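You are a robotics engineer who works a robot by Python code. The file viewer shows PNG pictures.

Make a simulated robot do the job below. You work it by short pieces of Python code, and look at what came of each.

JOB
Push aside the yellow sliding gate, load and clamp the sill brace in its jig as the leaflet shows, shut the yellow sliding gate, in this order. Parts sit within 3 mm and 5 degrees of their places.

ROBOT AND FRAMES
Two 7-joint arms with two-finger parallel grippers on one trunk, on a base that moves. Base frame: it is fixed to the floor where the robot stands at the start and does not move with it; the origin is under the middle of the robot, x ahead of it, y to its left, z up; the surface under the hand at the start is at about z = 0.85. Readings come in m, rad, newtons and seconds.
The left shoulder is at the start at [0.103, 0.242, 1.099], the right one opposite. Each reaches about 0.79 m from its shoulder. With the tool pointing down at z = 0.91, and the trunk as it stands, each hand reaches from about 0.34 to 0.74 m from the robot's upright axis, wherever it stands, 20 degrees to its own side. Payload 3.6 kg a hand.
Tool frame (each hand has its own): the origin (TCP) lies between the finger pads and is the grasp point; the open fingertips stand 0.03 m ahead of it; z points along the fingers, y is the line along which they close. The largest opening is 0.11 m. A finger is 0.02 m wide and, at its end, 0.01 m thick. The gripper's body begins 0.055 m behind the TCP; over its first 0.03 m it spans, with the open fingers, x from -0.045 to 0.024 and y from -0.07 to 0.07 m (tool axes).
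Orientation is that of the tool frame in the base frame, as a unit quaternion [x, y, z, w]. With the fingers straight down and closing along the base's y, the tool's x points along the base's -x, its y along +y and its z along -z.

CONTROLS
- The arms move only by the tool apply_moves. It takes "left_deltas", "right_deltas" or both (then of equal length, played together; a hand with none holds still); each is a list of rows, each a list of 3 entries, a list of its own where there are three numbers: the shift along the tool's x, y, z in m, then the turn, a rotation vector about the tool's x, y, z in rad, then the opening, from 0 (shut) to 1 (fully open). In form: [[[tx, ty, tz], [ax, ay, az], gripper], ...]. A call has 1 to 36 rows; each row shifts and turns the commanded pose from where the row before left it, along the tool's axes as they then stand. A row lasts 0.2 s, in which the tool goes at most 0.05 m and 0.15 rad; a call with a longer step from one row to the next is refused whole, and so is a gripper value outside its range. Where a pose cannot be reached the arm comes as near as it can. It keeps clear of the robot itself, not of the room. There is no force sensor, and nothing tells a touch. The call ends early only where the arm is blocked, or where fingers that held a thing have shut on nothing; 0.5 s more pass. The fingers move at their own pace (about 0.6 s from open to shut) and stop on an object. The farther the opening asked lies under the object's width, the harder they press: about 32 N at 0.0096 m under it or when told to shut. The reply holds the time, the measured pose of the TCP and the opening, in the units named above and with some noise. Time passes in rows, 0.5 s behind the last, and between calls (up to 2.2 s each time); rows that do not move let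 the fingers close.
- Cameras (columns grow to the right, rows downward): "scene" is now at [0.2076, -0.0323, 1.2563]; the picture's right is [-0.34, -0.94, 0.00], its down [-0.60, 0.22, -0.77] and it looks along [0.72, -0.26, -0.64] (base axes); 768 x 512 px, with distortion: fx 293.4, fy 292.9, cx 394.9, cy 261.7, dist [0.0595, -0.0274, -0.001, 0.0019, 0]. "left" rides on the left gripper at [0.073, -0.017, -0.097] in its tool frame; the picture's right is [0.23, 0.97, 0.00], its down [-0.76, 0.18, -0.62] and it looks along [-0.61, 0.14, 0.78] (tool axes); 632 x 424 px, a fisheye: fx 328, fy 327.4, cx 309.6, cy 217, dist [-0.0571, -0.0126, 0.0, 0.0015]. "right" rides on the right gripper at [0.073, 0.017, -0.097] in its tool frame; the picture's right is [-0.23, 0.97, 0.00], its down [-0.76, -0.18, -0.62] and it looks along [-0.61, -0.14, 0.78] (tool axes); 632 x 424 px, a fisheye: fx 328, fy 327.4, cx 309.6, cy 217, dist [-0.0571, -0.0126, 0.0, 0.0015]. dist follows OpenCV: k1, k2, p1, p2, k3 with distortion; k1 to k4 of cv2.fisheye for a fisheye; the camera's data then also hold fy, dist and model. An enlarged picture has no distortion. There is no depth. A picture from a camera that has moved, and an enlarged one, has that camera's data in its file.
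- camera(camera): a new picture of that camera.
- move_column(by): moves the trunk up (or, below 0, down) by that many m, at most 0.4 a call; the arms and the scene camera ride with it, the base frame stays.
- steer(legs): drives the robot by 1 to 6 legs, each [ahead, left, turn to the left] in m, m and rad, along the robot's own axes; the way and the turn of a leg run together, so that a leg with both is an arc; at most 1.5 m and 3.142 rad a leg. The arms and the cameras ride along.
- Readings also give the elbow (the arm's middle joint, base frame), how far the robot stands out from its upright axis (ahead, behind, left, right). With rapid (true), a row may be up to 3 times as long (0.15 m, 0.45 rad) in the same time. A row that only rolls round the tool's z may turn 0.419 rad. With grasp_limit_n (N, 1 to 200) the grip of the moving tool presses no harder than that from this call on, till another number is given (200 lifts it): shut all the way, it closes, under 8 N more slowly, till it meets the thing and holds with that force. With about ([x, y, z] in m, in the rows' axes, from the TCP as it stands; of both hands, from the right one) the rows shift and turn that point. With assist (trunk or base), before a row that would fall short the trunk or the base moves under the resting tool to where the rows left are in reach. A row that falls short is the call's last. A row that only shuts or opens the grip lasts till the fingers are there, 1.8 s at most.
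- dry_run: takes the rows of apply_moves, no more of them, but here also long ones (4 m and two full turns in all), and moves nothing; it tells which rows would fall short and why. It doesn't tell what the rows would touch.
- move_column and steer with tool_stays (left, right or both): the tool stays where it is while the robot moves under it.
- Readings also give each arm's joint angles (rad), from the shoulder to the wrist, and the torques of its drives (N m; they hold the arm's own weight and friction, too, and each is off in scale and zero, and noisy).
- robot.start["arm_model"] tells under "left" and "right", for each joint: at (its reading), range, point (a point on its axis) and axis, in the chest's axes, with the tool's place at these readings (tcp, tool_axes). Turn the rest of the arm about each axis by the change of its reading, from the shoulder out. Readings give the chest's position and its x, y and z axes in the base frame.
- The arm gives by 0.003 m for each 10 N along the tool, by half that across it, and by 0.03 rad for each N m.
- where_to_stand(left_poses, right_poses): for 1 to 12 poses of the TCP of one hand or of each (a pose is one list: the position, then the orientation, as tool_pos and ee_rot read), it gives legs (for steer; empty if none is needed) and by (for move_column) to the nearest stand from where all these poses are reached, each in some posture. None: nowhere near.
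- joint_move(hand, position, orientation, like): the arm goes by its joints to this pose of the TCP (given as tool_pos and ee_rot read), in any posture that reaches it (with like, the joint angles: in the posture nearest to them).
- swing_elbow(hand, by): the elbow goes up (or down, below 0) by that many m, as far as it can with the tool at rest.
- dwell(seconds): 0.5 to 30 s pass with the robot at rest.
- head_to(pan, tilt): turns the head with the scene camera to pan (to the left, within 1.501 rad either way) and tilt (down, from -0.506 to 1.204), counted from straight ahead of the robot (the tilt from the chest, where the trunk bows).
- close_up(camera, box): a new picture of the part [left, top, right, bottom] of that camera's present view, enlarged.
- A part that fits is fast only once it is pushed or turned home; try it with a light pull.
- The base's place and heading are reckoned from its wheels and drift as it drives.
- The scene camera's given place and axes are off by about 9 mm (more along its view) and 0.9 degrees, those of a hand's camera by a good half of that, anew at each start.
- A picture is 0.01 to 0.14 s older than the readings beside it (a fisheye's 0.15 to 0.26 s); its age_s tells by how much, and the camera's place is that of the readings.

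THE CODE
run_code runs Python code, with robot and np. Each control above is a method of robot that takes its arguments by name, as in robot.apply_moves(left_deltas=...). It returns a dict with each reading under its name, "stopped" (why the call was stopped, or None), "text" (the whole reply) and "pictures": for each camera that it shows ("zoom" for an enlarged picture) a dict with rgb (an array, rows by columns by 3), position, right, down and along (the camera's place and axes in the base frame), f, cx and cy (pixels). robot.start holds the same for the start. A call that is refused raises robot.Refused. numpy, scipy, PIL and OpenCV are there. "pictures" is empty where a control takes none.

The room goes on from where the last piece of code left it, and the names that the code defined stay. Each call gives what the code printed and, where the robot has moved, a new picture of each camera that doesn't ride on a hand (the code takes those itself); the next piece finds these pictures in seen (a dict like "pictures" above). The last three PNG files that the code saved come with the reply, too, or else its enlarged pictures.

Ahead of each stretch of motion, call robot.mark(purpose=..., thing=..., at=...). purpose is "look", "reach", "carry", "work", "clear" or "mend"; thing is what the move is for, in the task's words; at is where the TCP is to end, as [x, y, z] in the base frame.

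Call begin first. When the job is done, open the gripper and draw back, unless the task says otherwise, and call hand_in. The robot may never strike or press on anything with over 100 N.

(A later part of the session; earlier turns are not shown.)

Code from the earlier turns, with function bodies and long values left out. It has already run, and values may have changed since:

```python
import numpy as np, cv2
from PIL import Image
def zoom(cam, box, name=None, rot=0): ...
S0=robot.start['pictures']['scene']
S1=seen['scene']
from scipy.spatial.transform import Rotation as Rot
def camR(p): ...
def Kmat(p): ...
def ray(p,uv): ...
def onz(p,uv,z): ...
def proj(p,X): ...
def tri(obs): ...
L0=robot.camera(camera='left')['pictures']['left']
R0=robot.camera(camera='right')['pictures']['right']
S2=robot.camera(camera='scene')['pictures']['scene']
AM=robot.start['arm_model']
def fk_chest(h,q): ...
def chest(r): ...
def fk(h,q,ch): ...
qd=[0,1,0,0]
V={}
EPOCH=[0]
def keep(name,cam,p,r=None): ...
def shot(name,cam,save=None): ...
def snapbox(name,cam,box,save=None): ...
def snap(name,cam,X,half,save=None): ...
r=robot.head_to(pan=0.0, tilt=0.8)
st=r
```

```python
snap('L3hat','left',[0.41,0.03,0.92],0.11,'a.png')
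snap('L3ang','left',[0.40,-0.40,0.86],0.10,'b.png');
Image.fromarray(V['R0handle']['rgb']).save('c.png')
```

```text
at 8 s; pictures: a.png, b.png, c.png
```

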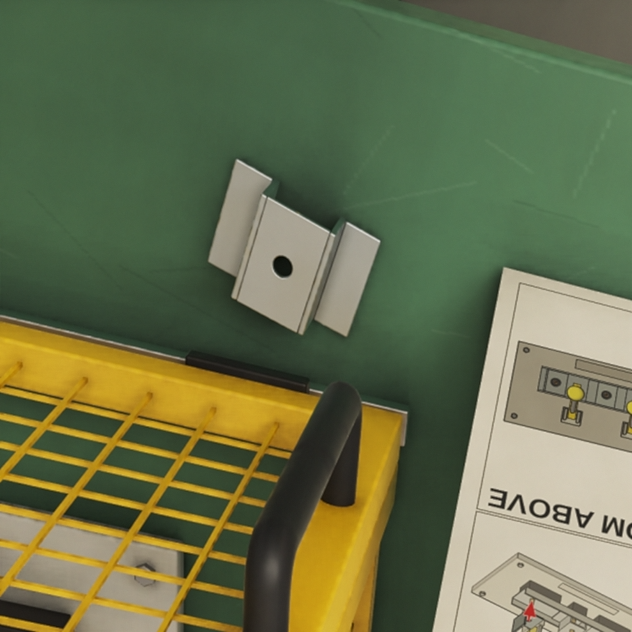

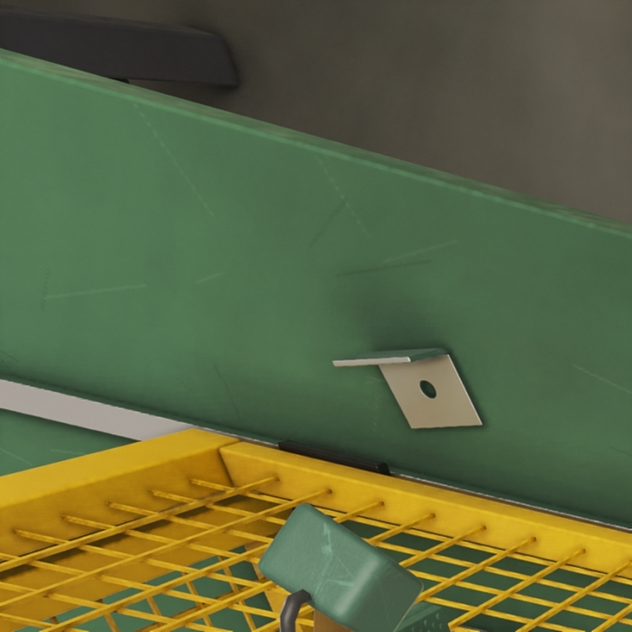

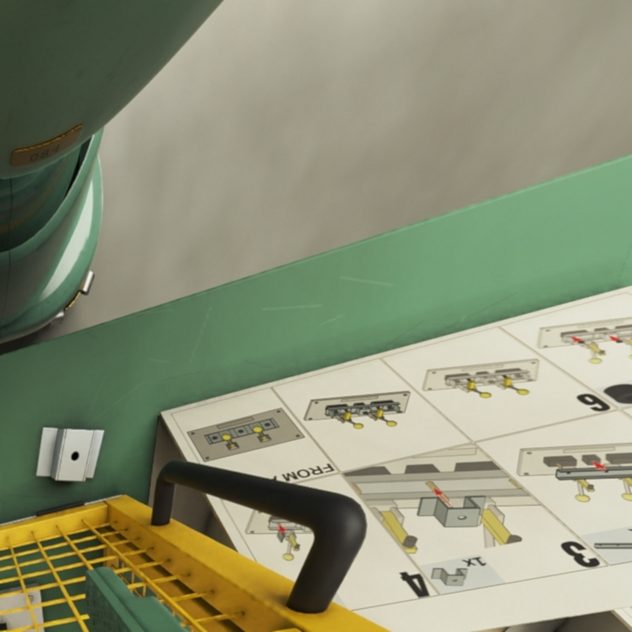

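```python
from scipy.optimize import least_squares
OBS={}
def ob(view,**kw):
    for k,uv in kw.items(): OBS[(view,k)]=np.array(uv,float)
ob('R0hat',hat=(267,293),hnr=(149,190),hfr=(125,364),hnl=(374,199),hfl=(333,372),tnr=(228,195),tfr=(196,379),tnl=(344,199),tfl=(305,383),gbl=(452,436),lbr=(580,131))
ob('S3hat',hat=(429,335),hfl=(372,296),hnl=(343,390),hnr=(491,429),hfr=(514,331),tfl=(406,280),tnl=(378,376),tnr=(453,395),tfr=(479,297),gbl=(303,233),lbr=(213,394),bFL=(553,42))
ob('L3hat',hat=(283,266),hnr=(236,159),hfr=(209,261),hnl=(380,240),hfl=(347,336),tnr=(262,194),tfr=(232,297),tnl=(335,235),tfl=(303,334),gbl=(402,414),lbr=(504,268),bFL=(145,576))
ob('R0ang',ang=(329,370),abl=(432,389),abf=(326,461),atn=(279,308),atf=(165,389))
ob('S3ang',ang=(254,262),abl=(148,225),abf=(278,186),atn=(282,290),atf=(419,247))
ob('L3ang',ang=(428,388),abl=(482,424),abf=(412,429),atn=(410,360),atf=(334,363))
ob('R0jig',bFL=(555,126),bBL=(579,329),bBR=(118,411),pinM=(289,346),pinR=(133,343))
ob('S0',hat=(311.5,413),ang=(546,335),gbl=(260,391))
ob('S1',hat=(519,439),gbl=(483,376),lbr=(432,407),ltr=(521,183))
ob('S3',ltr=(333,232),lbl=(125,381),ltl=(85,232))
ob('S1',lbl=(239,284),ltl=(261,114))
ob('S2',ltr=(289,420))
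ob('L3back',ltr=(13,185))
CAL={c:np.zeros(6) for c in ['scene','left','right']}
DR={0:np.zeros(3)}   # base drift per epoch: world = Rz(a)*reported + (dx,dy)
PTS={}
def corr(p,cal=None,dr=None,world=True):
    c=(cal or CAL)[p['cam']]; R=camR(p); q=dict(p)
    pos=np.array(p['position'])+R@c[:3]; R=R@Rot.from_rotvec(c[3:]).as_matrix()
    if world:
        d=(dr or DR).get(p['epoch'],np.zeros(3)); Z=Rot.from_rotvec([0,0,d[2]]).as_matrix()
        pos=Z@pos+np.array([d[0],d[1],0]); R=Z@R
    q['position']=pos; q['right'],q['down'],q['along']=R.T; return q
def C(n,world=False): return corr(V[n],world=world)
EXTRA=[]
def bundle(verbose=True):
    names=sorted({k for v,k in OBS if sum(1 for a,b in OBS if b==k)>=2})
    eps=sorted({V[v]['epoch'] for v,k in OBS}-{0})
    for n in names:
        if n not in PTS: PTS[n]=tri([(C(v,True),uv) for (v,k),uv in OBS.items() if k==n])[0]
    views=sorted({v for v,k in OBS if k in names}); data=[]
    for v in views:
        p=V[v]; ks=[k for (a,k) in OBS if a==v and k in names]; R=camR(p)
        ds=np.array([R.T@ray(p,OBS[(v,k)])[1] for k in ks])
        data.append((v,p,R,[names.index(k) for k in ks],ds,np.hypot(1.0/p['f'],0.0006)))
    cams=list(CAL)
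    def unpack(x):
        cal={c:x[6*i:6*i+6] for i,c in enumerate(cams)}; dr={0:np.zeros(3)}
        for i,e in enumerate(eps): dr[e]=x[18+3*i:21+3*i]
        return cal,dr,x[18+3*len(eps):].reshape(-1,3)
    def res(x,rep=False):
        cal,dr,P=unpack(x); out=[]
        for v,p,R,idx,ds,sg in data:
            c=cal[p['cam']]; pos=p['position']+R@c[:3]; Rr=R@cv2.Rodrigues(c[3:].copy())[0]
            d=dr[p['epoch']]; Z=cv2.Rodrigues(np.array([0,0,d[2]]))[0]; pos=Z@pos+[d[0],d[1],0]; Rr=Z@Rr
            e=(P[idx]-pos)@Rr; L=np.linalg.norm(e,axis=1)[:,None]; e=e/L-ds
            if rep: print(v,{names[i]:round(float(np.linalg.norm(a)*l[0]*1000),1) for i,a,l in zip(idx,e,L)})
            out.append(e.ravel()/sg)
        for c in cams:
            s=1 if c=='scene' else 0.55
            out.append(cal[c]/(s*np.array([.005,.005,.008,.009,.009,.009])))
        for e in eps: out.append(dr[e]/np.array([.02,.02,.02]))
        PP=dict(zip(names,P))
        for f in EXTRA: out.append(np.atleast_1d(f(PP)))
        return np.concatenate(out)
    x0=np.concatenate([CAL[c] for c in cams]+[DR.get(e,np.zeros(3)) for e in eps]+[PTS[n] for n in names])
    s=least_squares(res,x0,loss='soft_l1',f_scale=2,x_scale=0.001)
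    cal,dr,P=unpack(s.x); CAL.update({k:v.copy() for k,v in cal.items()}); DR.update(dr); PTS.update(dict(zip(names,P)))
    sd=np.sqrt(np.diag(np.linalg.inv(s.jac.T@s.jac)))
    if verbose: res(s.x,True)
    for i,c in enumerate(cams): print(c,CAL[c],'+-',sd[6*i:6*i+6])
    print(DR)
    if verbose:
        for n in names: print(n,PTS[n])
bundle()
print('handle foot low',tri([(C('R0hat'),(582,535)),(C('L3hat'),(339,495)),(C('R0handle'),(161,521))]))
print('handle elbow low',tri([(C('S3hat'),(305,180)),(C('L3hat'),(342,401)),(C('R0handle'),(172,473))]))
print('handle elbow top',tri([(C('L3hat'),(270,555)),(C('R0handle'),(342,520)),(C('S0'),(152,232))]))
print('gate top left',tri([(C('S2'),(300,293)),(C('S3'),(335,172))]))
```

```text
L3ang {'ang': 0.5, 'abl': 0.1, 'abf': 0.6, 'atn': 0.6, 'atf': 0.2}
L3back {'ltr': 0.1}
L3hat {'hat': 0.1, 'hnr': 0.2, 'hfr': 0.3, 'hnl': 0.2, 'hfl': 0.2, 'tnr': 0.0, 'tfr': 0.2, 'tnl': 0.2, 'tfl': 0.2, 'gbl': 0.8, 'lbr': 0.3, 'bFL': 0.3}
R0ang {'ang': 0.2, 'abl': 0.1, 'abf': 0.1, 'atn': 0.0, 'atf': 0.1}
R0hat {'hat': 0.1, 'hnr': 0.0, 'hfr': 0.1, 'hnl': 0.2, 'hfl': 0.1, 'tnr': 0.1, 'tfr': 0.1, 'tnl': 0.0, 'tfl': 0.2, 'gbl': 0.3, 'lbr': 0.4}
R0jig {'bFL': 0.1}
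S0 {'hat': 1.3, 'ang': 2.7, 'gbl': 1.6}
S1 {'hat': 0.9, 'gbl': 1.2, 'lbr': 2.6, 'ltr': 0.5, 'lbl': 1.3, 'ltl': 2.4}
S2 {'ltr': 1.1}
S3 {'ltr': 3.3, 'lbl': 2.1, 'ltl': 3.9}
S3ang {'ang': 0.2, 'abl': 0.1, 'abf': 0.1, 'atn': 0.1, 'atf': 0.1}
S3hat {'hat': 0.2, 'hfl': 0.2, 'hnl': 0.1, 'hnr': 0.2, 'hfr': 0.3, 'tfl': 0.2, 'tnl': 0.1, 'tnr': 0.1, 'tfr': 0.3, 'gbl': 0.7, 'lbr': 0.1, 'bFL': 0.2}
scene [ 0.0091  0.0033 -0.001  -0.0072  0.0018 -0.0023] +- [0.0022 0.0027 0.0016 0.0032 0.003  0.0034]
left [ 0.0041  0.0015 -0.0049  0.0005  0.005   0.0092] +- [0.0026 0.0024 0.0028 0.0035 0.0035 0.003 ]
right [ 0.0018 -0.0015  0.0027  0.0005  0.0082 -0.0032] +- [0.0021 0.002  0.0031 0.0041 0.0041 0.0034]
{0: array([0., 0., 0.])}
abf [ 0.4165 -0.388   0.855 ]
abl [ 0.4033 -0.3417  0.8558]
ang [ 0.3907 -0.3693  0.8568]
atf [ 0.3792 -0.3968  0.8932]
atn [ 0.3672 -0.3527  0.8917]
bFL [ 0.555  -0.0666  0.8736]
gbl [0.4385 0.0617 0.8741]
hat [0.383  0.0001 0.8821]
hfl [0.4147 0.0283 0.8556]
hfr [ 0.3969 -0.0402  0.8554]
hnl [0.3691 0.04   0.8552]
hnr [ 0.3514 -0.0284  0.8549]
lbl [0.374  0.5413 0.8325]
lbr [0.3659 0.0994 0.8583]
ltl [0.4932 0.4906 1.1288]
ltr [0.517  0.1003 1.1137]
tfl [0.4101 0.0112 0.8823]
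tfr [ 0.4013 -0.0228  0.8828]
tnl [0.3644 0.0226 0.8818]
tnr [ 0.3558 -0.0109  0.8822]
handle foot low (array([0.4365, 0.049 , 0.9914]), [0.0006567111908898397, 0.0005552708360004838, 0.0001734899430924566])
handle elbow low (array([0.3946, 0.0481, 0.9985]), [0.0004086331364295011, 0.0009232944571912945, 0.0013228391493996712])
handle elbow top (array([0.3949, 0.0482, 1.1485]), [0.0004963001787373826, 0.00012260781633445799, 0.00043451703571268177])
gate top left (array([0.4521, 0.0639, 1.265 ]), [0.0014863035292372515, 0.0014863035292375622])
at 8 s; pictures: none, as the robot has not moved
```

```python
from scipy.spatial.transform import Slerp
RD=np.diag([-1.,1,-1])
def ori(yaw=0,tilt=0,roll=0,spin=0):
    # degrees; spin about own axis (seen from above, ccw), tilt: fingers lean toward +x; roll: fingers lean toward +y; yaw about base z
    return Rot.from_euler('z',yaw,degrees=True).as_matrix()@Rot.from_euler('y',-tilt,degrees=True).as_matrix()@Rot.from_euler('x',roll,degrees=True).as_matrix()@Rot.from_euler('z',spin,degrees=True).as_matrix()@RD
def state():
    r=robot.camera(camera='scene'); return r
def pose(h,r=None):
    r=r or st
    return np.array(r[h+'_tool_pos'],float),Rot.from_quat(r[h+'_ee_rot']).as_matrix()
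def path(p0,R0_,g0,wps,v=0.04,w=0.12,smooth=True,ease=True):
    # wps: list of (pos,R,gap in m); returns the list of poses, one a row
    P=[np.array(p0,float)]+[np.array(a[0],float) for a in wps]; Rs=[R0_]+[a[1] for a in wps]; G=[g0]+[a[2] for a in wps]
    T=[0]
    for i in range(1,len(P)):
        T.append(T[-1]+max(np.linalg.norm(P[i]-P[i-1])/v,Rot.from_matrix(Rs[i-1].T@Rs[i]).magnitude()/w,1e-3))
    sl=Slerp(T,Rot.from_matrix(Rs)); P=np.array(P)
    n=max(1,int(np.ceil(T[-1]+(1.0 if ease and T[-1]>1 else 0))))
    wt=np.ones(n)
    if ease and n>2: wt[0]=wt[-1]=0.5
    ts=np.cumsum(wt)/wt.sum()*T[-1]; out=[]
    for t in ts:
        hw=min(1.0,t,T[-1]-t) if smooth else 0
        tt=np.clip(t+np.linspace(-1,1,7)*max(hw,0),0,T[-1])
        out.append((np.array([np.interp(tt,T,P[:,k]).mean() for k in range(3)]),sl(tt).mean().as_matrix(),float(np.interp(t,T,G))))
    return out
def torows(p,R,ps):
    rows=[]
    for q,Q,g in ps:
        rows.append([(R.T@(q-p)).tolist(),Rot.from_matrix(R.T@Q).as_rotvec().tolist(),float(np.clip(g/0.11,0,1))]); p,R=q,Q
    return rows
print(state().keys())
print(onz(C('S0'),(762,229),0.86), onz(C('S3ang'),(664,78),0.874))
Image.fromarray(S0['rgb'][200:270,690:768]).resize((780,700),Image.BICUBIC).save('a.png')
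p,R=pose('right')
Rg=ori(0,40); hp=np.array([0.394,0.048,1.12])
wps=[(hp-Rg[:,2]*0.0+[-0.06,-0.03,0.05],Rg,0.06),(hp+[-0.05,0,0.04],Rg,0.06),(hp,Rg,0.06),(hp+[0,-0.54,0],Rg,0.03)]
d=robot.dry_run(right_deltas=torows(p,R,path(p,R,0.11,wps)))
print(d)
```

```text
dict_keys(['stopped', 'text', 'taken', 'pictures'])
[ 0.461  -1.0372  0.86  ] [ 0.4437 -0.514   0.874 ]
{'stopped': None, 'text': 'right hand would fall short: row 15, 16, 17, 18, 19 (row 15: joint 4 at its end (1 is at the shoulder); short by 0.021 m and 0.0 rad; another posture of the arm reaches the last pose; with assist the robot looks for a place from which the rows are in reach)', 'right hand would fall short': 'row 15, 16, 17, 18, 19 (row 15: joint 4 at its end (1 is at the shoulder); short by 0.021 m and 0.0 rad; another posture of the arm reaches the last pose; with assist the robot looks for a place from which the rows are in reach)', 'pictures': {}}
at 8 s; pictures: scene, a.png
```

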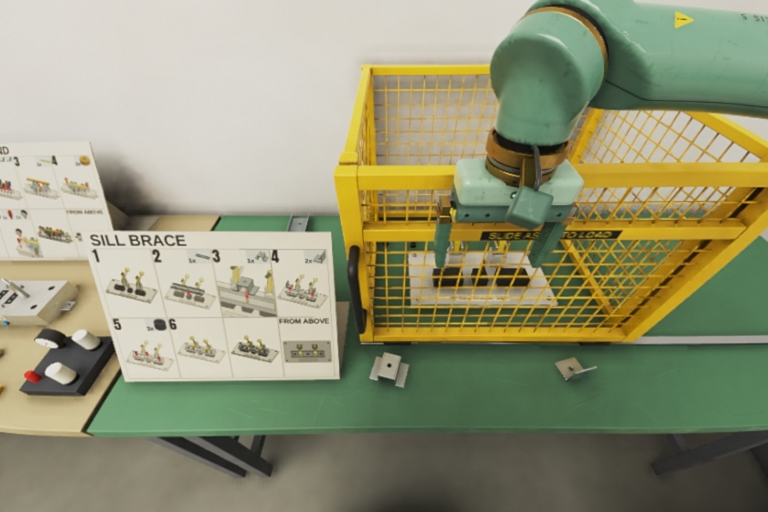

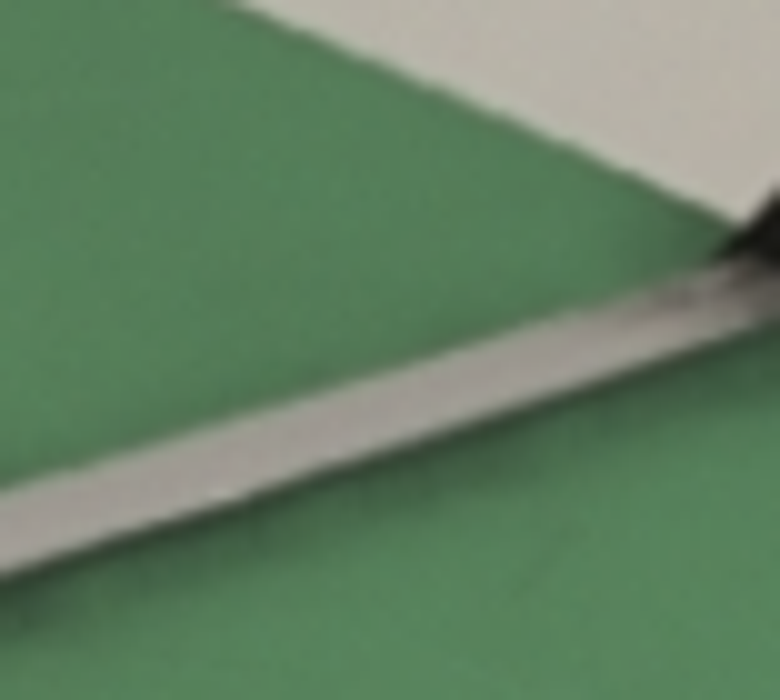

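```python
def ik(h,q,p,R,ch,it=40):
    q=np.array(q,float); lim=np.array(AM[h]['range'])
    for _ in range(it):
        a,A,pts,axs=fk(h,q,ch)
        e=np.r_[p-a,0.3*Rot.from_matrix(R@A.T).as_rotvec()]
        if np.linalg.norm(e)<2e-4: break
        J=np.vstack([np.cross(axs,a-pts).T,0.3*axs.T])
        dq=J.T@np.linalg.solve(J@J.T+1e-4*np.eye(6),e)
        bad=((q+dq<lim[:,0]+.03)&(dq<0))|((q+dq>lim[:,1]-.03)&(dq>0))
        if bad.any():
            J[:,bad]=0; dq=J.T@np.linalg.solve(J@J.T+1e-4*np.eye(6),e)
        q=q+dq*min(1,0.2/max(abs(dq).max(),1e-9))
    return q,np.linalg.norm(e)
BOX={'gate':[[0.437,-0.515,0.86],[0.467,0.063,1.272]],'wallL':[[0.47,0.033,0.85],[0.92,0.063,1.272]],'wallR':[[0.47,-0.515,0.85],[0.92,-0.485,1.272]],'back':[[0.89,-0.515,0.85],[0.92,0.063,1.272]],'leafTop':[[0.47,0.10,1.03],[0.55,0.53,1.13]],'leafMid':[[0.42,0.10,0.94],[0.58,0.53,1.03]],'leafLow':[[0.365,0.10,0.85],[0.60,0.53,0.94]]}
def handpts(p,R,h,gap=0.11):
    s=1 if h=='right' else -1
    L=[[x,y,z] for x in(-0.045,0.024) for y in(-0.07,0,0.07) for z in(-0.055,-0.1)]+[[x,s*0.017+y,z] for x in(0.06,0.105) for y in(-0.025,0.025) for z in(-0.085,-0.125)]
    L+=[[x,y*(gap/2+t),z] for x in(-.01,.01) for y in(-1,1) for z,t in((0.03,0.01),(-0.05,0.018))]
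    return p+np.array(L)@R.T
def clear(h,q,ch,gap=0.11):
    p,R,pts,axs=fk(h,q,ch); S=[];rad=[];nm=[]
    for n,(a,b,rr) in {'upper':(pts[1],pts[3],0.06),'fore':(pts[3],pts[5],0.052),'wrist':(pts[5],pts[6],0.047)}.items():
        for t in np.linspace(0,1,9): S.append(a+(b-a)*t); rad.append(rr); nm.append(n)
    for x in handpts(p,R,h,gap): S.append(x); rad.append(0); nm.append('hand')
    S=np.array(S); best=(9,)
    for n,(lo,hi) in BOX.items():
        d=np.linalg.norm(np.maximum(np.maximum(np.array(lo)-S,S-np.array(hi)),0),axis=1)-rad; i=d.argmin()
        if d[i]<best[0]: best=(round(float(d[i]),3),n,nm[i])
    return best
def sim(h,ps,q=None,ch=None,every=1):
    q=st[h+'_joint angles'] if q is None else q; ch=ch or chest(st)
    for i,(p,R,g) in enumerate(ps):
        q,e=ik(h,q,p,R,ch)
        if i%every==0 or i==len(ps)-1: print(i,p.round(3),q.round(2),round(e,3),'el',fk(h,q,ch)[2][3].round(2),clear(h,q,ch,g))
    return q
Rg=ori(0,28); hp=np.array([0.394,0.048,1.125])
wps=[(hp+[-0.035,-0.05,0.075],Rg,0.07),(hp+[-0.03,0,0.06],Rg,0.06),(hp,Rg,0.06),(hp+[0,-0.50,0],Rg,0.03)]
ps=path(p,R,0.11,wps)
print(robot.dry_run(right_deltas=torows(p,R,ps))['text'])
sim('right',ps);
```

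```text
every row is in reach
0 [ 0.388 -0.109  1.201] [ 1.98  0.58 -1.67  2.01 -1.91  1.85 -2.31] 0.0 el [ 0.3  -0.39  1.39] (0.007, 'gate', 'hand')
1 [ 0.38  -0.08   1.201] [ 1.99  0.5  -1.65  2.08 -2.    1.81 -2.15] 0.0 el [ 0.31 -0.37  1.4 ] (0.022, 'gate', 'hand')
2 [ 0.372 -0.051  1.2  ] [ 2.    0.41 -1.65  2.12 -2.1   1.8  -1.99] 0.0 el [ 0.32 -0.34  1.41] (0.037, 'gate', 'hand')
3 [ 0.365 -0.021  1.2  ] [ 2.02  0.3  -1.66  2.14 -2.2   1.81 -1.86] 0.0 el [ 0.33 -0.31  1.42] (0.051, 'gate', 'hand')
4 [0.362 0.011 1.195] [ 2.03  0.17 -1.68  2.1  -2.27  1.82 -1.77] 0.0 el [ 0.33 -0.27  1.42] (0.052, 'gate', 'hand')
5 [0.368 0.037 1.178] [ 2.    0.09 -1.71  2.03 -2.31  1.8  -1.75] 0.0 el [ 0.34 -0.24  1.41] (0.046, 'gate', 'hand')
6 [0.381 0.046 1.152] [ 1.94  0.05 -1.76  1.97 -2.36  1.76 -1.73] 0.0 el [ 0.34 -0.23  1.39] (0.034, 'gate', 'hand')
7 [0.391 0.031 1.131] [ 1.9   0.1  -1.81  1.99 -2.4   1.72 -1.72] 0.0 el [ 0.35 -0.24  1.38] (0.023, 'gate', 'hand')
8 [ 0.394 -0.002  1.125] [ 1.9   0.2  -1.84  2.08 -2.43  1.69 -1.72] 0.0 el [ 0.35 -0.28  1.38] (0.02, 'gate', 'hand')
9 [ 0.394 -0.041  1.125] [ 1.92  0.33 -1.86  2.18 -2.45  1.67 -1.73] 0.0 el [ 0.34 -0.32  1.38] (0.02, 'gate', 'hand')
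10 [ 0.394 -0.08   1.125] [ 1.93  0.46 -1.9   2.27 -2.46  1.65 -1.76] 0.0 el [ 0.32 -0.36  1.38] (0.02, 'gate', 'hand')
11 [ 0.394 -0.119  1.125] [ 1.95  0.6  -1.93  2.34 -2.48  1.61 -1.81] 0.0 el [ 0.31 -0.4   1.38] (0.02, 'gate', 'hand')
12 [ 0.394 -0.158  1.125] [ 1.98  0.75 -1.98  2.39 -2.49  1.57 -1.88] 0.0 el [ 0.28 -0.43  1.37] (0.02, 'gate', 'hand')
13 [ 0.394 -0.197  1.125] [ 2.01  0.91 -2.02  2.43 -2.49  1.53 -1.98] 0.0 el [ 0.25 -0.47  1.37] (0.02, 'gate', 'hand')
14 [ 0.394 -0.237  1.125] [ 2.05  1.06 -2.07  2.44 -2.47  1.48 -2.11] 0.0 el [ 0.21 -0.5   1.36] (0.02, 'gate', 'hand')
15 [ 0.394 -0.276  1.125] [ 2.09  1.22 -2.11  2.43 -2.45  1.45 -2.25] 0.0 el [ 0.17 -0.53  1.35] (0.02, 'gate', 'hand')
16 [ 0.394 -0.315  1.125] [ 2.13  1.36 -2.14  2.4  -2.42  1.42 -2.42] 0.0 el [ 0.13 -0.54  1.33] (0.02, 'gate', 'hand')
17 [ 0.394 -0.354  1.125] [ 2.16  1.49 -2.15  2.35 -2.37  1.41 -2.61] 0.0 el [ 0.09 -0.55  1.31] (0.02, 'gate', 'hand')
18 [ 0.394 -0.393  1.125] [ 2.19  1.6  -2.15  2.29 -2.33  1.41 -2.79] 0.0 el [ 0.06 -0.55  1.3 ] (0.02, 'gate', 'hand')
19 [ 0.394 -0.432  1.125] [ 2.2   1.68 -2.13  2.2  -2.28  1.41 -2.96] 0.0 el [ 0.04 -0.55  1.28] (0.02, 'gate', 'hand')
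20 [ 0.394 -0.452  1.125] [ 1.44  1.69 -1.42  2.16 -2.17  1.28 -2.97] 0.0 el [ 0.03 -0.55  1.31] (0.02, 'gate', 'hand')
at 8 s; pictures: scene
```

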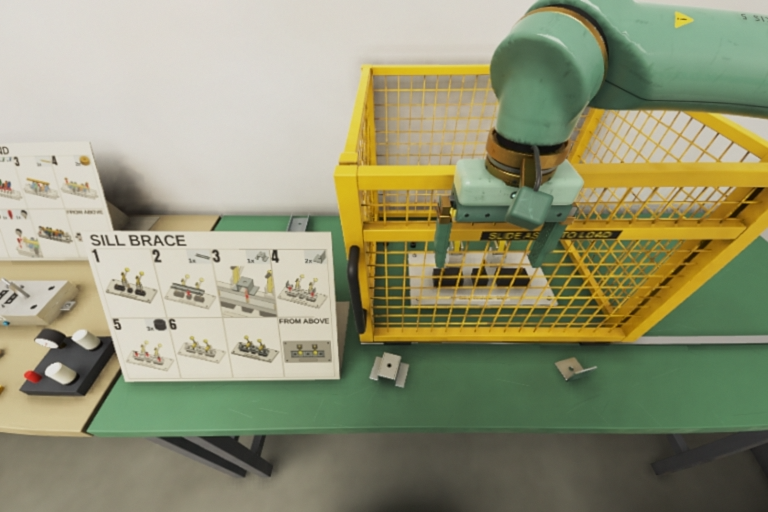

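```python
CMD={}; GAP={'left':0.11,'right':0.11}
def brief(r,hs=('left','right')):
    print('t',r['clock'],'stopped',r['stopped'],'base',r['robot x, y, heading'],'chest',r['chest position'])
    for h in hs: print(h,r[h+'_tool_pos'],r[h+'_ee_rot'],'gap',r[h+'_finger_gap'],'\n  q',r[h+'_joint angles'],'\n  tq',r[h+'_joint torques'],'elbow',r[h+'_elbow'])
def start_pose(h):
    return CMD.get(h) or pose(h)
def plan(h,wps,**k):
    p,R=start_pose(h); return path(p,R,GAP[h],wps,**k)
def run(pl,**kw):
    global st
    n=max(len(v) for v in pl.values()); a={}
    for h,ps in pl.items():
        ps=ps+[ps[-1]]*(n-len(ps)); a[h+'_deltas']=torows(*start_pose(h),ps)
    r=robot.apply_moves(**a,**kw); st=r; brief(r,list(pl))
    for h,ps in pl.items():
        p,R=pose(h); print('  err mm',((p-ps[-1][0])*1000).round(1),'deg',np.degrees(Rot.from_matrix(R@ps[-1][1].T).as_rotvec()).round(2))
        CMD[h]=(ps[-1][0],ps[-1][1]) if not r['stopped'] else None; GAP[h]=ps[-1][2]
    ex=[l for l in r['text'].split('\n') if l.split(':')[0] not in robot.start]
    if ex: print(ex)
    return r
def dry(h,ps):
    print(robot.dry_run(**{h+'_deltas':torows(*start_pose(h),ps)})['text'])
wps=[([0.35,-0.01,1.2],Rg,0.07),([0.357,0.048,1.19],Rg,0.06),(hp,Rg,0.06)]
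ps=plan('right',wps,v=0.035)
robot.mark(purpose="reach", thing="yellow sliding gate", at=hp.tolist())
r=run({'right':ps}); print(r['pictures'].keys())
shot('R4','right','a.png'); snap('S4h','scene',hp,0.08,'b.png');
```

```text
t 10.2 stopped None base [-0.0031, -0.0028, -0.009] chest [0.0236, 0.0002, 1.3033]
right [0.3924, 0.0482, 1.1255] [-0.002, 0.97, 0.001, 0.244] gap 0.0589 
  q [1.888, 0.042, -1.815, 1.937, -2.409, 1.709, -1.717] 
  tq [18.35, 2.71, 7.09, -1.0, -0.4, -0.15, -0.09] elbow [0.3476, -0.2252, 1.3752]
  err mm [-1.6  0.2  0.5] deg [ 0.06 -0.24  0.25]
["right joints allow a turn about the tool's z of: [5.061, -1.571]"]
dict_keys([])
at 10 s; pictures: scene, a.png, b.png
```

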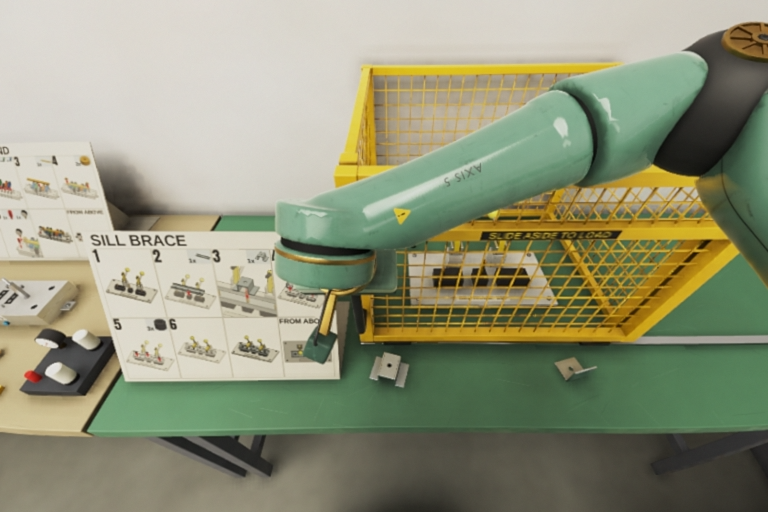

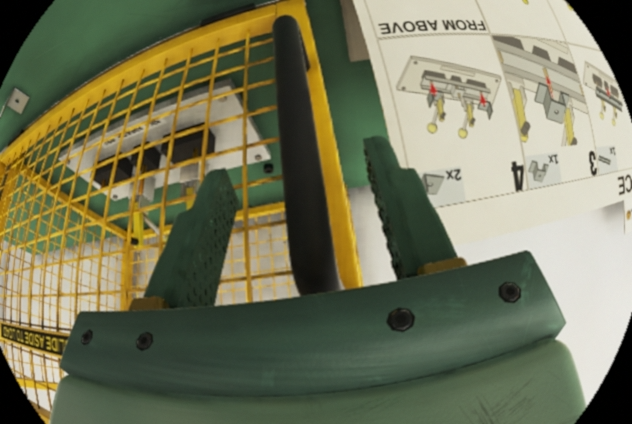

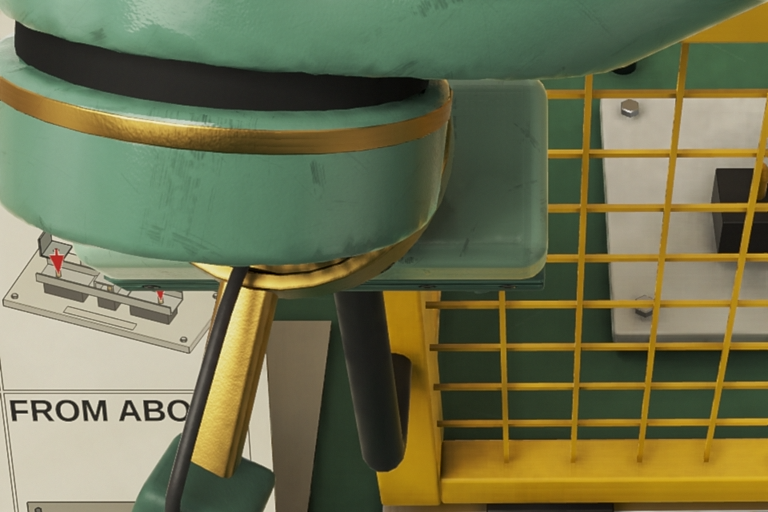

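```python
snap('R4jig','right',[0.66,-0.15,0.88],0.16); snap('R4ang','right',PTS['ang'],0.08)
hp2=hp+[0.003,-0.495,0]
robot.mark(purpose="work", thing="yellow sliding gate", at=hp2.tolist())
r=run({'right':[(hp,Rg,0.0)]},grasp_limit_n=20)
ps=plan('right',[(hp2,Rg,0.0)],v=0.03)
if r['right_finger_gap']>0.012:
    r=run({'right':ps})
shot('R5','right','a.png'); shot('L5','left','b.png');
```

```text
t 12.3 stopped None base [-0.0031, -0.0027, -0.009] chest [0.0229, 0.0009, 1.3033]
right [0.391, 0.0485, 1.124] [-0.002, 0.97, 0.001, 0.243] gap 0.0161 
  q [1.888, 0.038, -1.817, 1.934, -2.407, 1.707, -1.717] 
  tq [19.99, 3.68, 6.06, -1.33, 0.11, 0.93, 0.07] elbow [0.3486, -0.2241, 1.3732]
  err mm [-3.   0.5 -1. ] deg [ 0.06 -0.13  0.25]
["right joints allow a turn about the tool's z of: [5.061, -1.571]"]
t 16.3 stopped None base [-0.0032, -0.0028, -0.009] chest [0.0221, -0.0002, 1.2995]
right [0.3971, -0.4481, 1.1239] [-0.001, 0.971, 0.001, 0.24] gap 0.0161 
  q [2.089, 1.689, -2.016, 2.155, -2.239, 1.389, -3.018] 
  tq [10.75, -8.01, 9.46, -1.31, -0.87, -1.35, -0.03] elbow [0.0392, -0.5555, 1.2829]
  err mm [ 0.1 -1.1 -1.1] deg [0.08 0.23 0.14]
["right joints allow a turn about the tool's z of: [6.109, 0.0]"]
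at 16 s; pictures: scene, a.png, b.png
```

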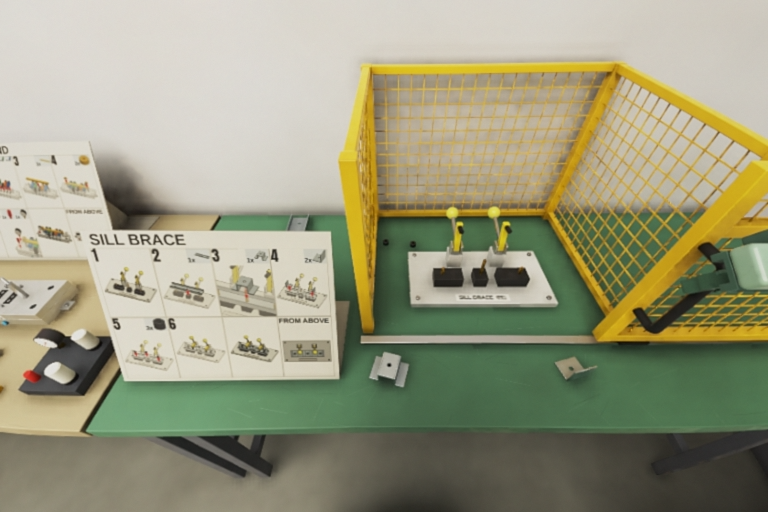

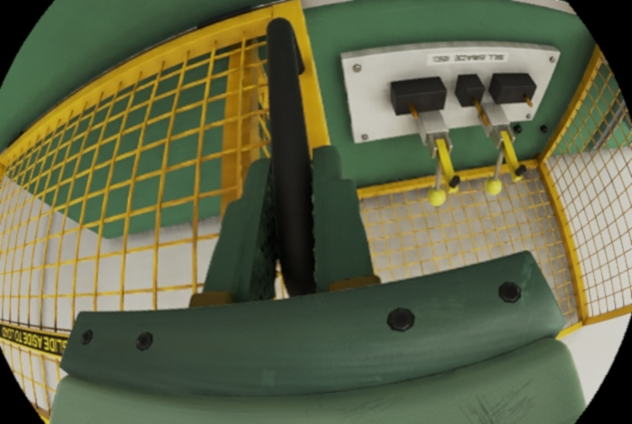

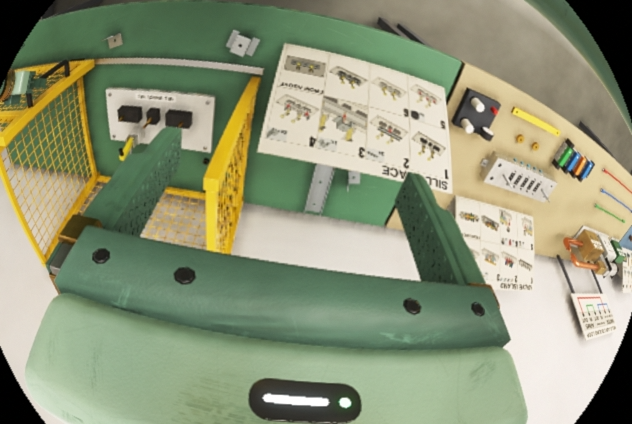

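```python
shot('S5','scene')
snapbox('S5jig','scene',[375,195,565,320],'a.png')
snapbox('R5jig','right',[335,35,565,210],'b.png')
snapbox('L5jig','left',[95,80,225,175],'c.png');
```

```text
at 16 s; pictures: a.png, b.png, c.png
```

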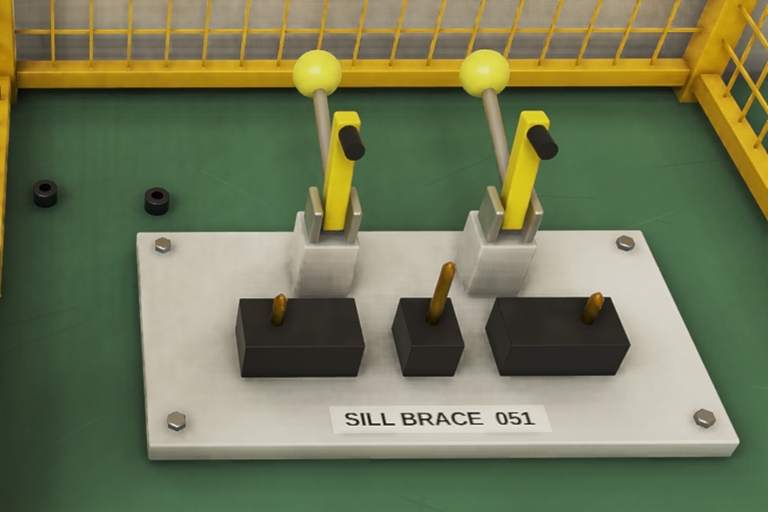

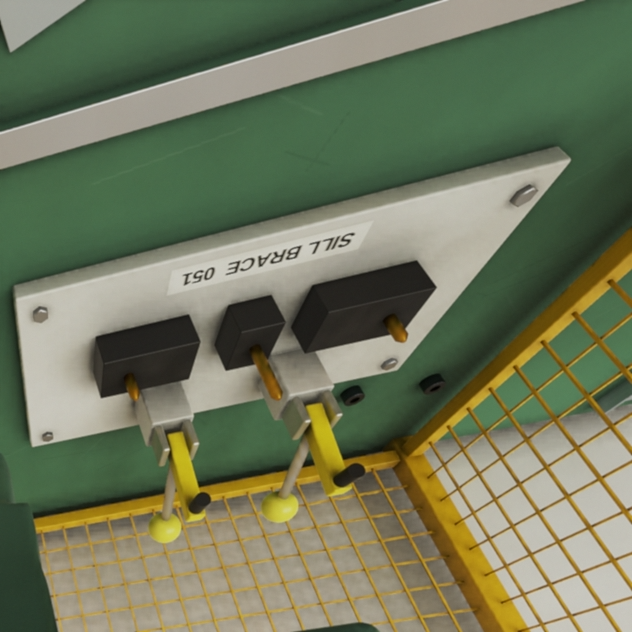

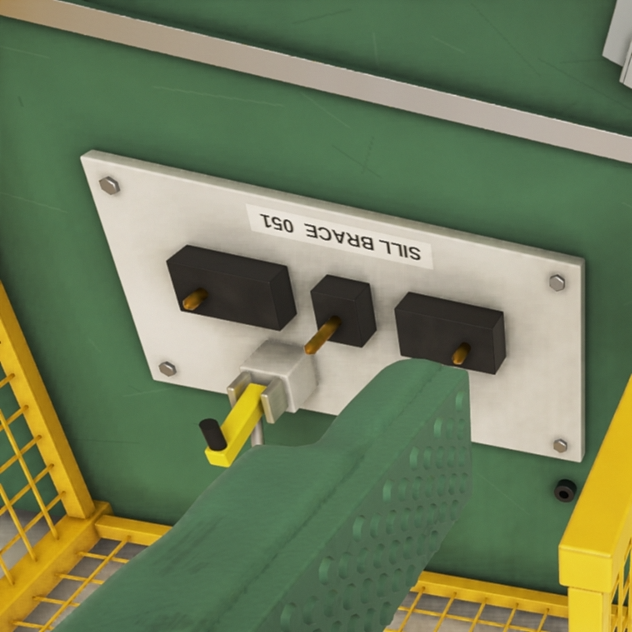

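```python
snapbox('R5left','right',[560,75,632,165],'a.png')
snapbox('R5stop','right',[0,130,50,200],'b.png')
Image.fromarray(V['R4jig']['rgb']).save('c.png')
```

```text
at 16 s; pictures: a.png, b.png, c.png
```

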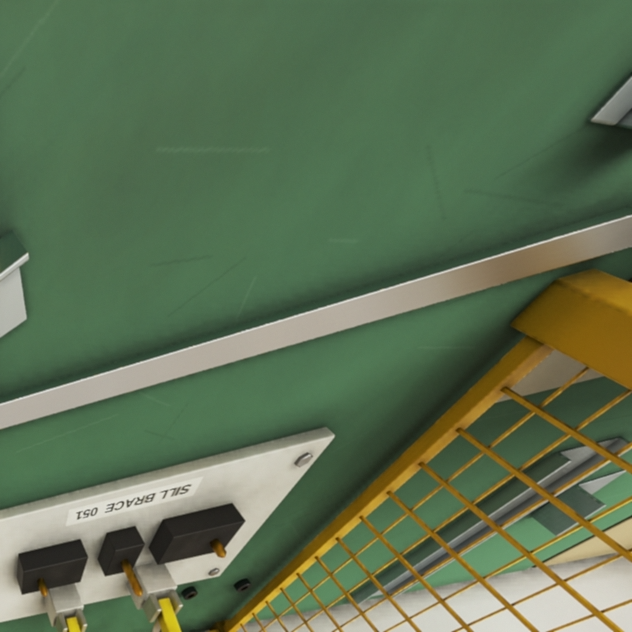

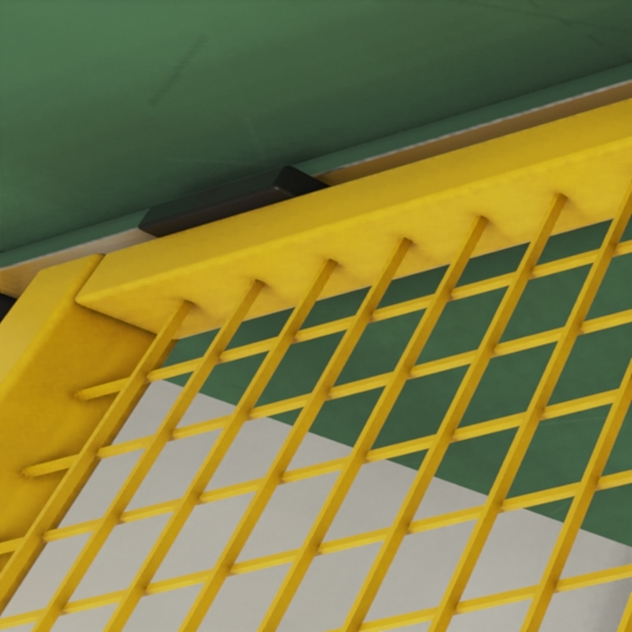

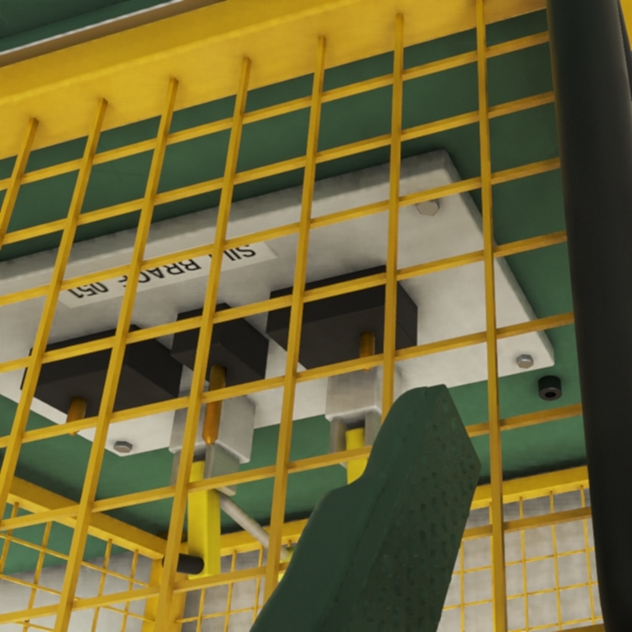

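```python
ob('S5jig',bFL=(176.5,419),bBL=(163,243.5),bBR=(626,242),bFR=(705,417),pinL=(281,295),pinM=(450,263),pinR=(599,293),ballL=(317,74),ballR=(485,73.5),bu1=(45,187.5),bu2=(157,195),cFL=(148,445),cBL=(136,233),cBR=(640,230),cFR=(740,441),kLnl=(240,347),kLnr=(365,346),kLfl=(239,299),kLfr=(355,298.5),kRnl=(509,345),kRnr=(630,344.5),kRfl=(497,298),kRfr=(611,297))
ob('R5jig',bFL=(524.5,197),bBL=(391,365),bBR=(47.5,437.5),bFR=(41,316),pinL=(404,341),pinM=(280,399),pinR=(135,401),ballL=(280,507),ballR=(164.5,528),bu1=(435,387),bu2=(354,399),cFL=(571,160),cBL=(397,370),cBR=(32,447),cFR=(14,298),kLnl=(437,288),kLnr=(326,314),kLfr=(305,353),kRnl=(200,344),kRnr=(103,366),kRfl=(189,378),kRfr=(100,397))
ob('L5jig',bFL=(557,284),bBL=(560,446),bBR=(167,370),bFR=(108.5,186.5),pinL=(456,364),pinM=(307,352),pinR=(184,307),bu2=(563.5,493),cFL=(582,265),cBL=(582,462),cBR=(153,380),cFR=(81,156),kLnl=(496,328),kLfl=(497,374),kLnr=(395,308),kRnl=(270,282),kRnr=(167,261),kRfl=(281,330),kRfr=(182,310))
ob('R4jig',bBL=(525,362),bBR=(122,448),pinM=(209,443),bu2=(550,393),cBL=(554,365),cBR=(124,457),kLfl=(417,346))
def show(view,name,pts=None,scale=1,world=True,crop=None):
    p=C(view,world); im=cv2.resize(p['rgb'],None,fx=scale,fy=scale,interpolation=cv2.INTER_CUBIC).copy()
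    for X in (pts if pts is not None else []):
        u=(proj(p,X)[0]+0.5)*scale-0.5
        if np.all(abs(u)<1e4): cv2.drawMarker(im,(int(round(u[0])),int(round(u[1]))),(255,0,0),cv2.MARKER_CROSS,7,1)
    if crop: im=im[crop[1]*scale:crop[3]*scale,crop[0]*scale:crop[2]*scale]
    Image.fromarray(im).save(name)
for k in [('S3','ltr'),('S3','lbl'),('S3','ltl'),('S1','lbl'),('S1','ltl'),('S0','ang')]: OBS.pop(k)
EXTRA[:]=[lambda P: np.array([P[k][2]-P['bFL'][2] for k in('bBL','bBR','bFR')]+[P[k][2]-P['cFL'][2] for k in('cBL','cBR','cFR')]+[P[k][2]-P['hfl'][2] for k in('hfr','hnl','hnr','abl','abf')])/0.0003]
bundle()
snapbox('L5gap','left',[235,130,315,215],'a.png')
snapbox('S5r','scene',[520,190,768,355],'b.png');
```

```text
L3ang {'ang': 0.3, 'abl': 0.4, 'abf': 1.0, 'atn': 0.4, 'atf': 0.2}
L3back {'ltr': 0.2}
L3hat {'hat': 0.2, 'hnr': 0.2, 'hfr': 0.2, 'hnl': 0.1, 'hfl': 0.2, 'tnr': 0.0, 'tfr': 0.2, 'tnl': 0.3, 'tfl': 0.1, 'gbl': 0.6, 'lbr': 0.6, 'bFL': 1.5}
L5jig {'bFL': 0.7, 'bBL': 0.5, 'bBR': 1.2, 'bFR': 0.6, 'pinL': 0.9, 'pinM': 0.3, 'pinR': 1.2, 'bu2': 0.6, 'cFL': 1.2, 'cBL': 0.6, 'cBR': 0.4, 'cFR': 1.2, 'kLnl': 1.6, 'kLfl': 1.5, 'kLnr': 0.9, 'kRnl': 1.4, 'kRnr': 0.9, 'kRfl': 0.6, 'kRfr': 0.7}
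R0ang {'ang': 0.0, 'abl': 0.2, 'abf': 0.3, 'atn': 0.1, 'atf': 0.1}
R0hat {'hat': 0.2, 'hnr': 0.1, 'hfr': 0.1, 'hnl': 0.2, 'hfl': 0.2, 'tnr': 0.0, 'tfr': 0.1, 'tnl': 0.1, 'tfl': 0.3, 'gbl': 0.4, 'lbr': 0.4}
R0jig {'bFL': 2.0, 'bBL': 1.2, 'bBR': 0.8, 'pinM': 0.6, 'pinR': 1.2}
R4jig {'bBL': 0.5, 'bBR': 1.5, 'pinM': 1.4, 'bu2': 0.2, 'cBL': 0.9, 'cBR': 0.9, 'kLfl': 0.8}
R5jig {'bFL': 0.8, 'bBL': 0.6, 'bBR': 0.9, 'bFR': 0.6, 'pinL': 0.4, 'pinM': 0.8, 'pinR': 1.1, 'ballL': 0.7, 'ballR': 0.7, 'bu1': 0.5, 'bu2': 0.2, 'cFL': 0.4, 'cBL': 0.7, 'cBR': 0.3, 'cFR': 1.6, 'kLnl': 1.2, 'kLnr': 0.8, 'kLfr': 0.1, 'kRnl': 1.3, 'kRnr': 1.0, 'kRfl': 0.2, 'kRfr': 0.5}
S0 {'hat': 2.7, 'gbl': 0.4}
S1 {'hat': 0.8, 'gbl': 1.4, 'lbr': 2.5, 'ltr': 1.0}
S2 {'ltr': 1.6}
S3ang {'ang': 0.1, 'abl': 0.4, 'abf': 0.6, 'atn': 0.1, 'atf': 0.2}
S3hat {'hat': 0.1, 'hfl': 0.2, 'hnl': 0.3, 'hnr': 0.2, 'hfr': 0.2, 'tfl': 0.4, 'tnl': 0.1, 'tnr': 0.0, 'tfr': 0.3, 'gbl': 0.4, 'lbr': 0.4, 'bFL': 0.3}
S5jig {'bFL': 0.8, 'bBL': 0.7, 'bBR': 0.2, 'bFR': 0.2, 'pinL': 0.3, 'pinM': 0.6, 'pinR': 0.4, 'ballL': 0.3, 'ballR': 0.4, 'bu1': 0.2, 'bu2': 0.6, 'cFL': 0.5, 'cBL': 0.7, 'cBR': 0.4, 'cFR': 1.0, 'kLnl': 0.6, 'kLnr': 0.1, 'kLfl': 0.2, 'kLfr': 0.0, 'kRnl': 0.8, 'kRnr': 0.3, 'kRfl': 0.4, 'kRfr': 0.7}
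scene [ 0.0058  0.0016 -0.0018 -0.0122  0.0087 -0.0004] +- [0.0019 0.0019 0.0009 0.0025 0.0021 0.0015]
left [ 0.0074  0.0005 -0.0093 -0.0021  0.001   0.0104] +- [0.0024 0.002  0.0018 0.0026 0.0026 0.0018]
right [-0.0009 -0.0022  0.0003 -0.0003  0.0093  0.0005] +- [0.0015 0.0016 0.0009 0.0026 0.0019 0.001 ]
{0: array([0., 0., 0.])}
abf [ 0.4141 -0.3908  0.8534]
abl [ 0.4012 -0.3446  0.8534]
ang [ 0.3888 -0.3731  0.8534]
atf [ 0.3771 -0.4009  0.8899]
atn [ 0.365  -0.356   0.8889]
bBL [ 0.7086 -0.0687  0.8642]
bBR [ 0.7104 -0.389   0.8641]
bFL [ 0.5596 -0.069   0.8642]
bFR [ 0.5611 -0.3893  0.8641]
ballL [ 0.78   -0.1719  0.9549]
ballR [ 0.7811 -0.2856  0.9546]
bu1 [0.775  0.0128 0.8556]
bu2 [ 0.767  -0.0687  0.8551]
cBL [ 0.7255 -0.0521  0.8588]
cBR [ 0.7281 -0.4064  0.8588]
cFL [ 0.5447 -0.0519  0.8588]
cFR [ 0.546  -0.4069  0.8587]
gbl [0.4375 0.0616 0.8734]
hat [ 0.3817 -0.0002  0.8811]
hfl [0.4139 0.0282 0.8535]
hfr [ 0.3957 -0.0408  0.8535]
hnl [0.3679 0.04   0.8535]
hnr [ 0.3498 -0.0288  0.8535]
kLfl [ 0.6319 -0.1112  0.8922]
kLfr [ 0.6341 -0.1845  0.8905]
kLnl [ 0.5965 -0.1093  0.8879]
kLnr [ 0.5964 -0.1847  0.8891]
kRfl [ 0.635  -0.2742  0.8895]
kRfr [ 0.6364 -0.3469  0.8884]
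kRnl [ 0.5975 -0.2736  0.8889]
kRnr [ 0.5978 -0.3469  0.889 ]
lbr [0.3647 0.0996 0.8576]
ltr [0.5154 0.1009 1.1149]
pinL [ 0.6159 -0.1326  0.9142]
pinM [ 0.614  -0.2285  0.943 ]
pinR [ 0.6168 -0.3259  0.9137]
tfl [0.409  0.0109 0.881 ]
tfr [ 0.4001 -0.0233  0.8813]
tnl [0.3631 0.0225 0.8806]
tnr [ 0.3544 -0.0111  0.8809]
at 16 s; pictures: a.png, b.png
```

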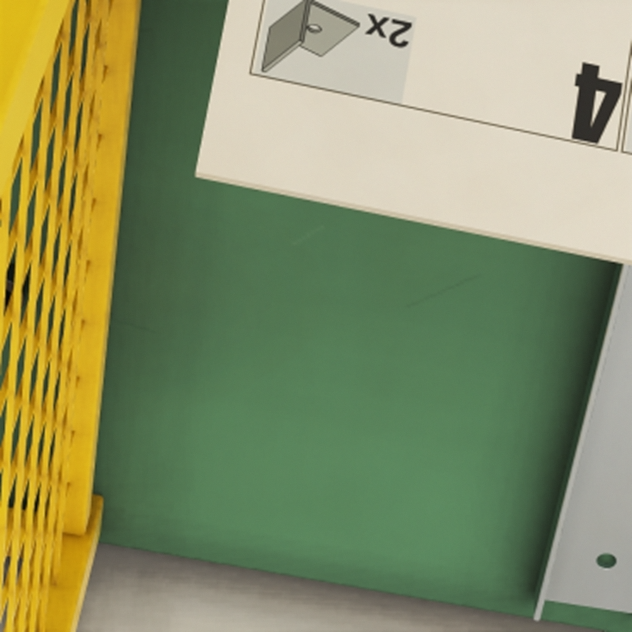

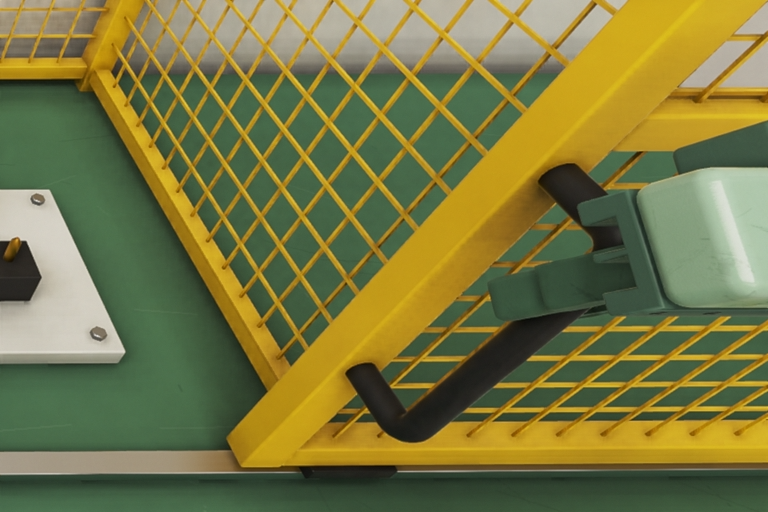

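```python
print(proj(C('R5'),[[0.445,-1.035,0.862],[0.445,-1.014,0.874]]))
snapbox('R5stop2','right',[0,150,24,182],'a.png')
print(onz(C('R5stop'),(42,270),0.8734), onz(C('R5stop'),(102,255),0.8734), onz(C('R5stop'),(15,299),0.862), onz(C('R5stop'),(0,293),0.862))
print(onz(C('S0'),(761.5,226),0.862), onz(C('S3ang'),(664,78),0.8734))
print('rail',tri([(C('S3hat'),(305,240)),(C('L3hat'),(408,411))]))
```

```text
[[ -1.9812 157.1553]
 [ -0.5467 159.041 ]]
[ 0.4399 -1.0114  0.8734] [ 0.4406 -0.9861  0.8734] [ 0.4522 -1.0615  0.862 ] [ 0.449  -1.0612  0.862 ]
[ 0.4616 -1.0489  0.862 ] [ 0.4398 -0.5171  0.8734]
rail (array([0.4404, 0.0623, 0.8597]), [0.0003056106731619377, 0.0003056106731619943])
at 16 s; pictures: a.png
```

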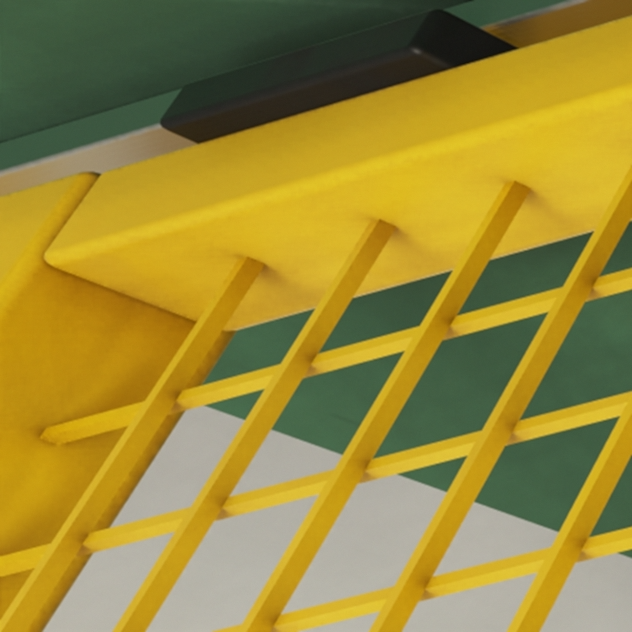

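```python
def Q(R): return Rot.from_matrix(R).as_quat().tolist()
for uv,zz in [((289,323),0.853),((262,421),0.853),((433,302),0.853),((409,362),0.89),((411,308),0.89),((221,456),0.868),((289,467),0.868)]:
    print(onz(C('L3back'),uv,zz))
for pos in [[0.76,0.275,0.883],[0.85,0.275,0.883],[0.9,0.275,0.95],[0.95,0.275,1.1]]:
    print(pos,robot.where_to_stand(left_poses=[pos+qd])['text'])
for pos in [[0.7,0.3,1.1],[0.74,0.3,1.1],[0.78,0.3,1.1],[0.82,0.3,1.1]]:
    print(pos,robot.where_to_stand(left_poses=[[pos[0],0.24,pos[2]]+qd],right_poses=[[pos[0],-0.24,pos[2]]+qd])['text'])
dry('right',plan('right',[(hp2+[0,-0.033,0],Rg,0)],v=0.015))
print('pad L',tri([(C('S5jig'),(354,150)),(C('R5jig'),(356,470))]))
print('pad R',tri([(C('S5jig'),(547,150)),(C('R5jig'),(202,500)),(C('L5jig'),(208,423))]))
print('arm top R',tri([(C('S5jig'),(535,117)),(C('R5jig'),(196,519)),(C('L5jig'),(218,459))]))
snapbox('R5body','right',[330,0,480,60],'a.png')
snapbox('L5body','left',[100,0,250,60],'b.png');
```

```text
[0.7654 0.2838 0.853 ]
[0.861 0.287 0.853]
[0.7236 0.3754 0.853 ]
[0.7496 0.3641 0.89  ]
[0.7048 0.3514 0.89  ]
[0.8897 0.2624 0.868 ]
[0.8885 0.3147 0.868 ]
[0.76, 0.275, 0.883] legs: [[0.15, 0.0, 0.0], [0.0, 0.0, -0.524]]
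by: -0.1
[0.85, 0.275, 0.883] legs: [[0.15, 0.15, 0.0], [0.0, 0.0, -1.047]]
by: -0.1
[0.9, 0.275, 0.95] legs: [[0.15, 0.15, 0.0], [0.0, 0.0, -1.047]]
by: -0.1
[0.95, 0.275, 1.1] legs: [[0.15, 0.15, 0.0], [0.0, 0.0, -1.047]]
by: 0.0
[0.7, 0.3, 1.1] legs: [[0.15, 0.0, 0.0]]
by: -0.1
[0.74, 0.3, 1.1] legs: [[0.15, 0.0, 0.0]]
by: -0.1
[0.78, 0.3, 1.1] legs: [[0.15, 0.0, 0.0]]
by: -0.1
[0.82, 0.3, 1.1] legs: None
by: None
every row is in reach
pad L (array([ 0.6626, -0.1718,  0.9881]), [0.00023814152321642096, 0.0002381415232164287])
pad R (array([ 0.662 , -0.286 ,  0.9884]), [0.0008925556091371196, 0.0010266085498742204, 0.0012641479324275288])
arm top R (array([ 0.6905, -0.2851,  0.991 ]), [0.0004097830859668063, 0.0010727472716548442, 0.0006745794640413187])
at 16 s; pictures: scene, a.png, b.png
```

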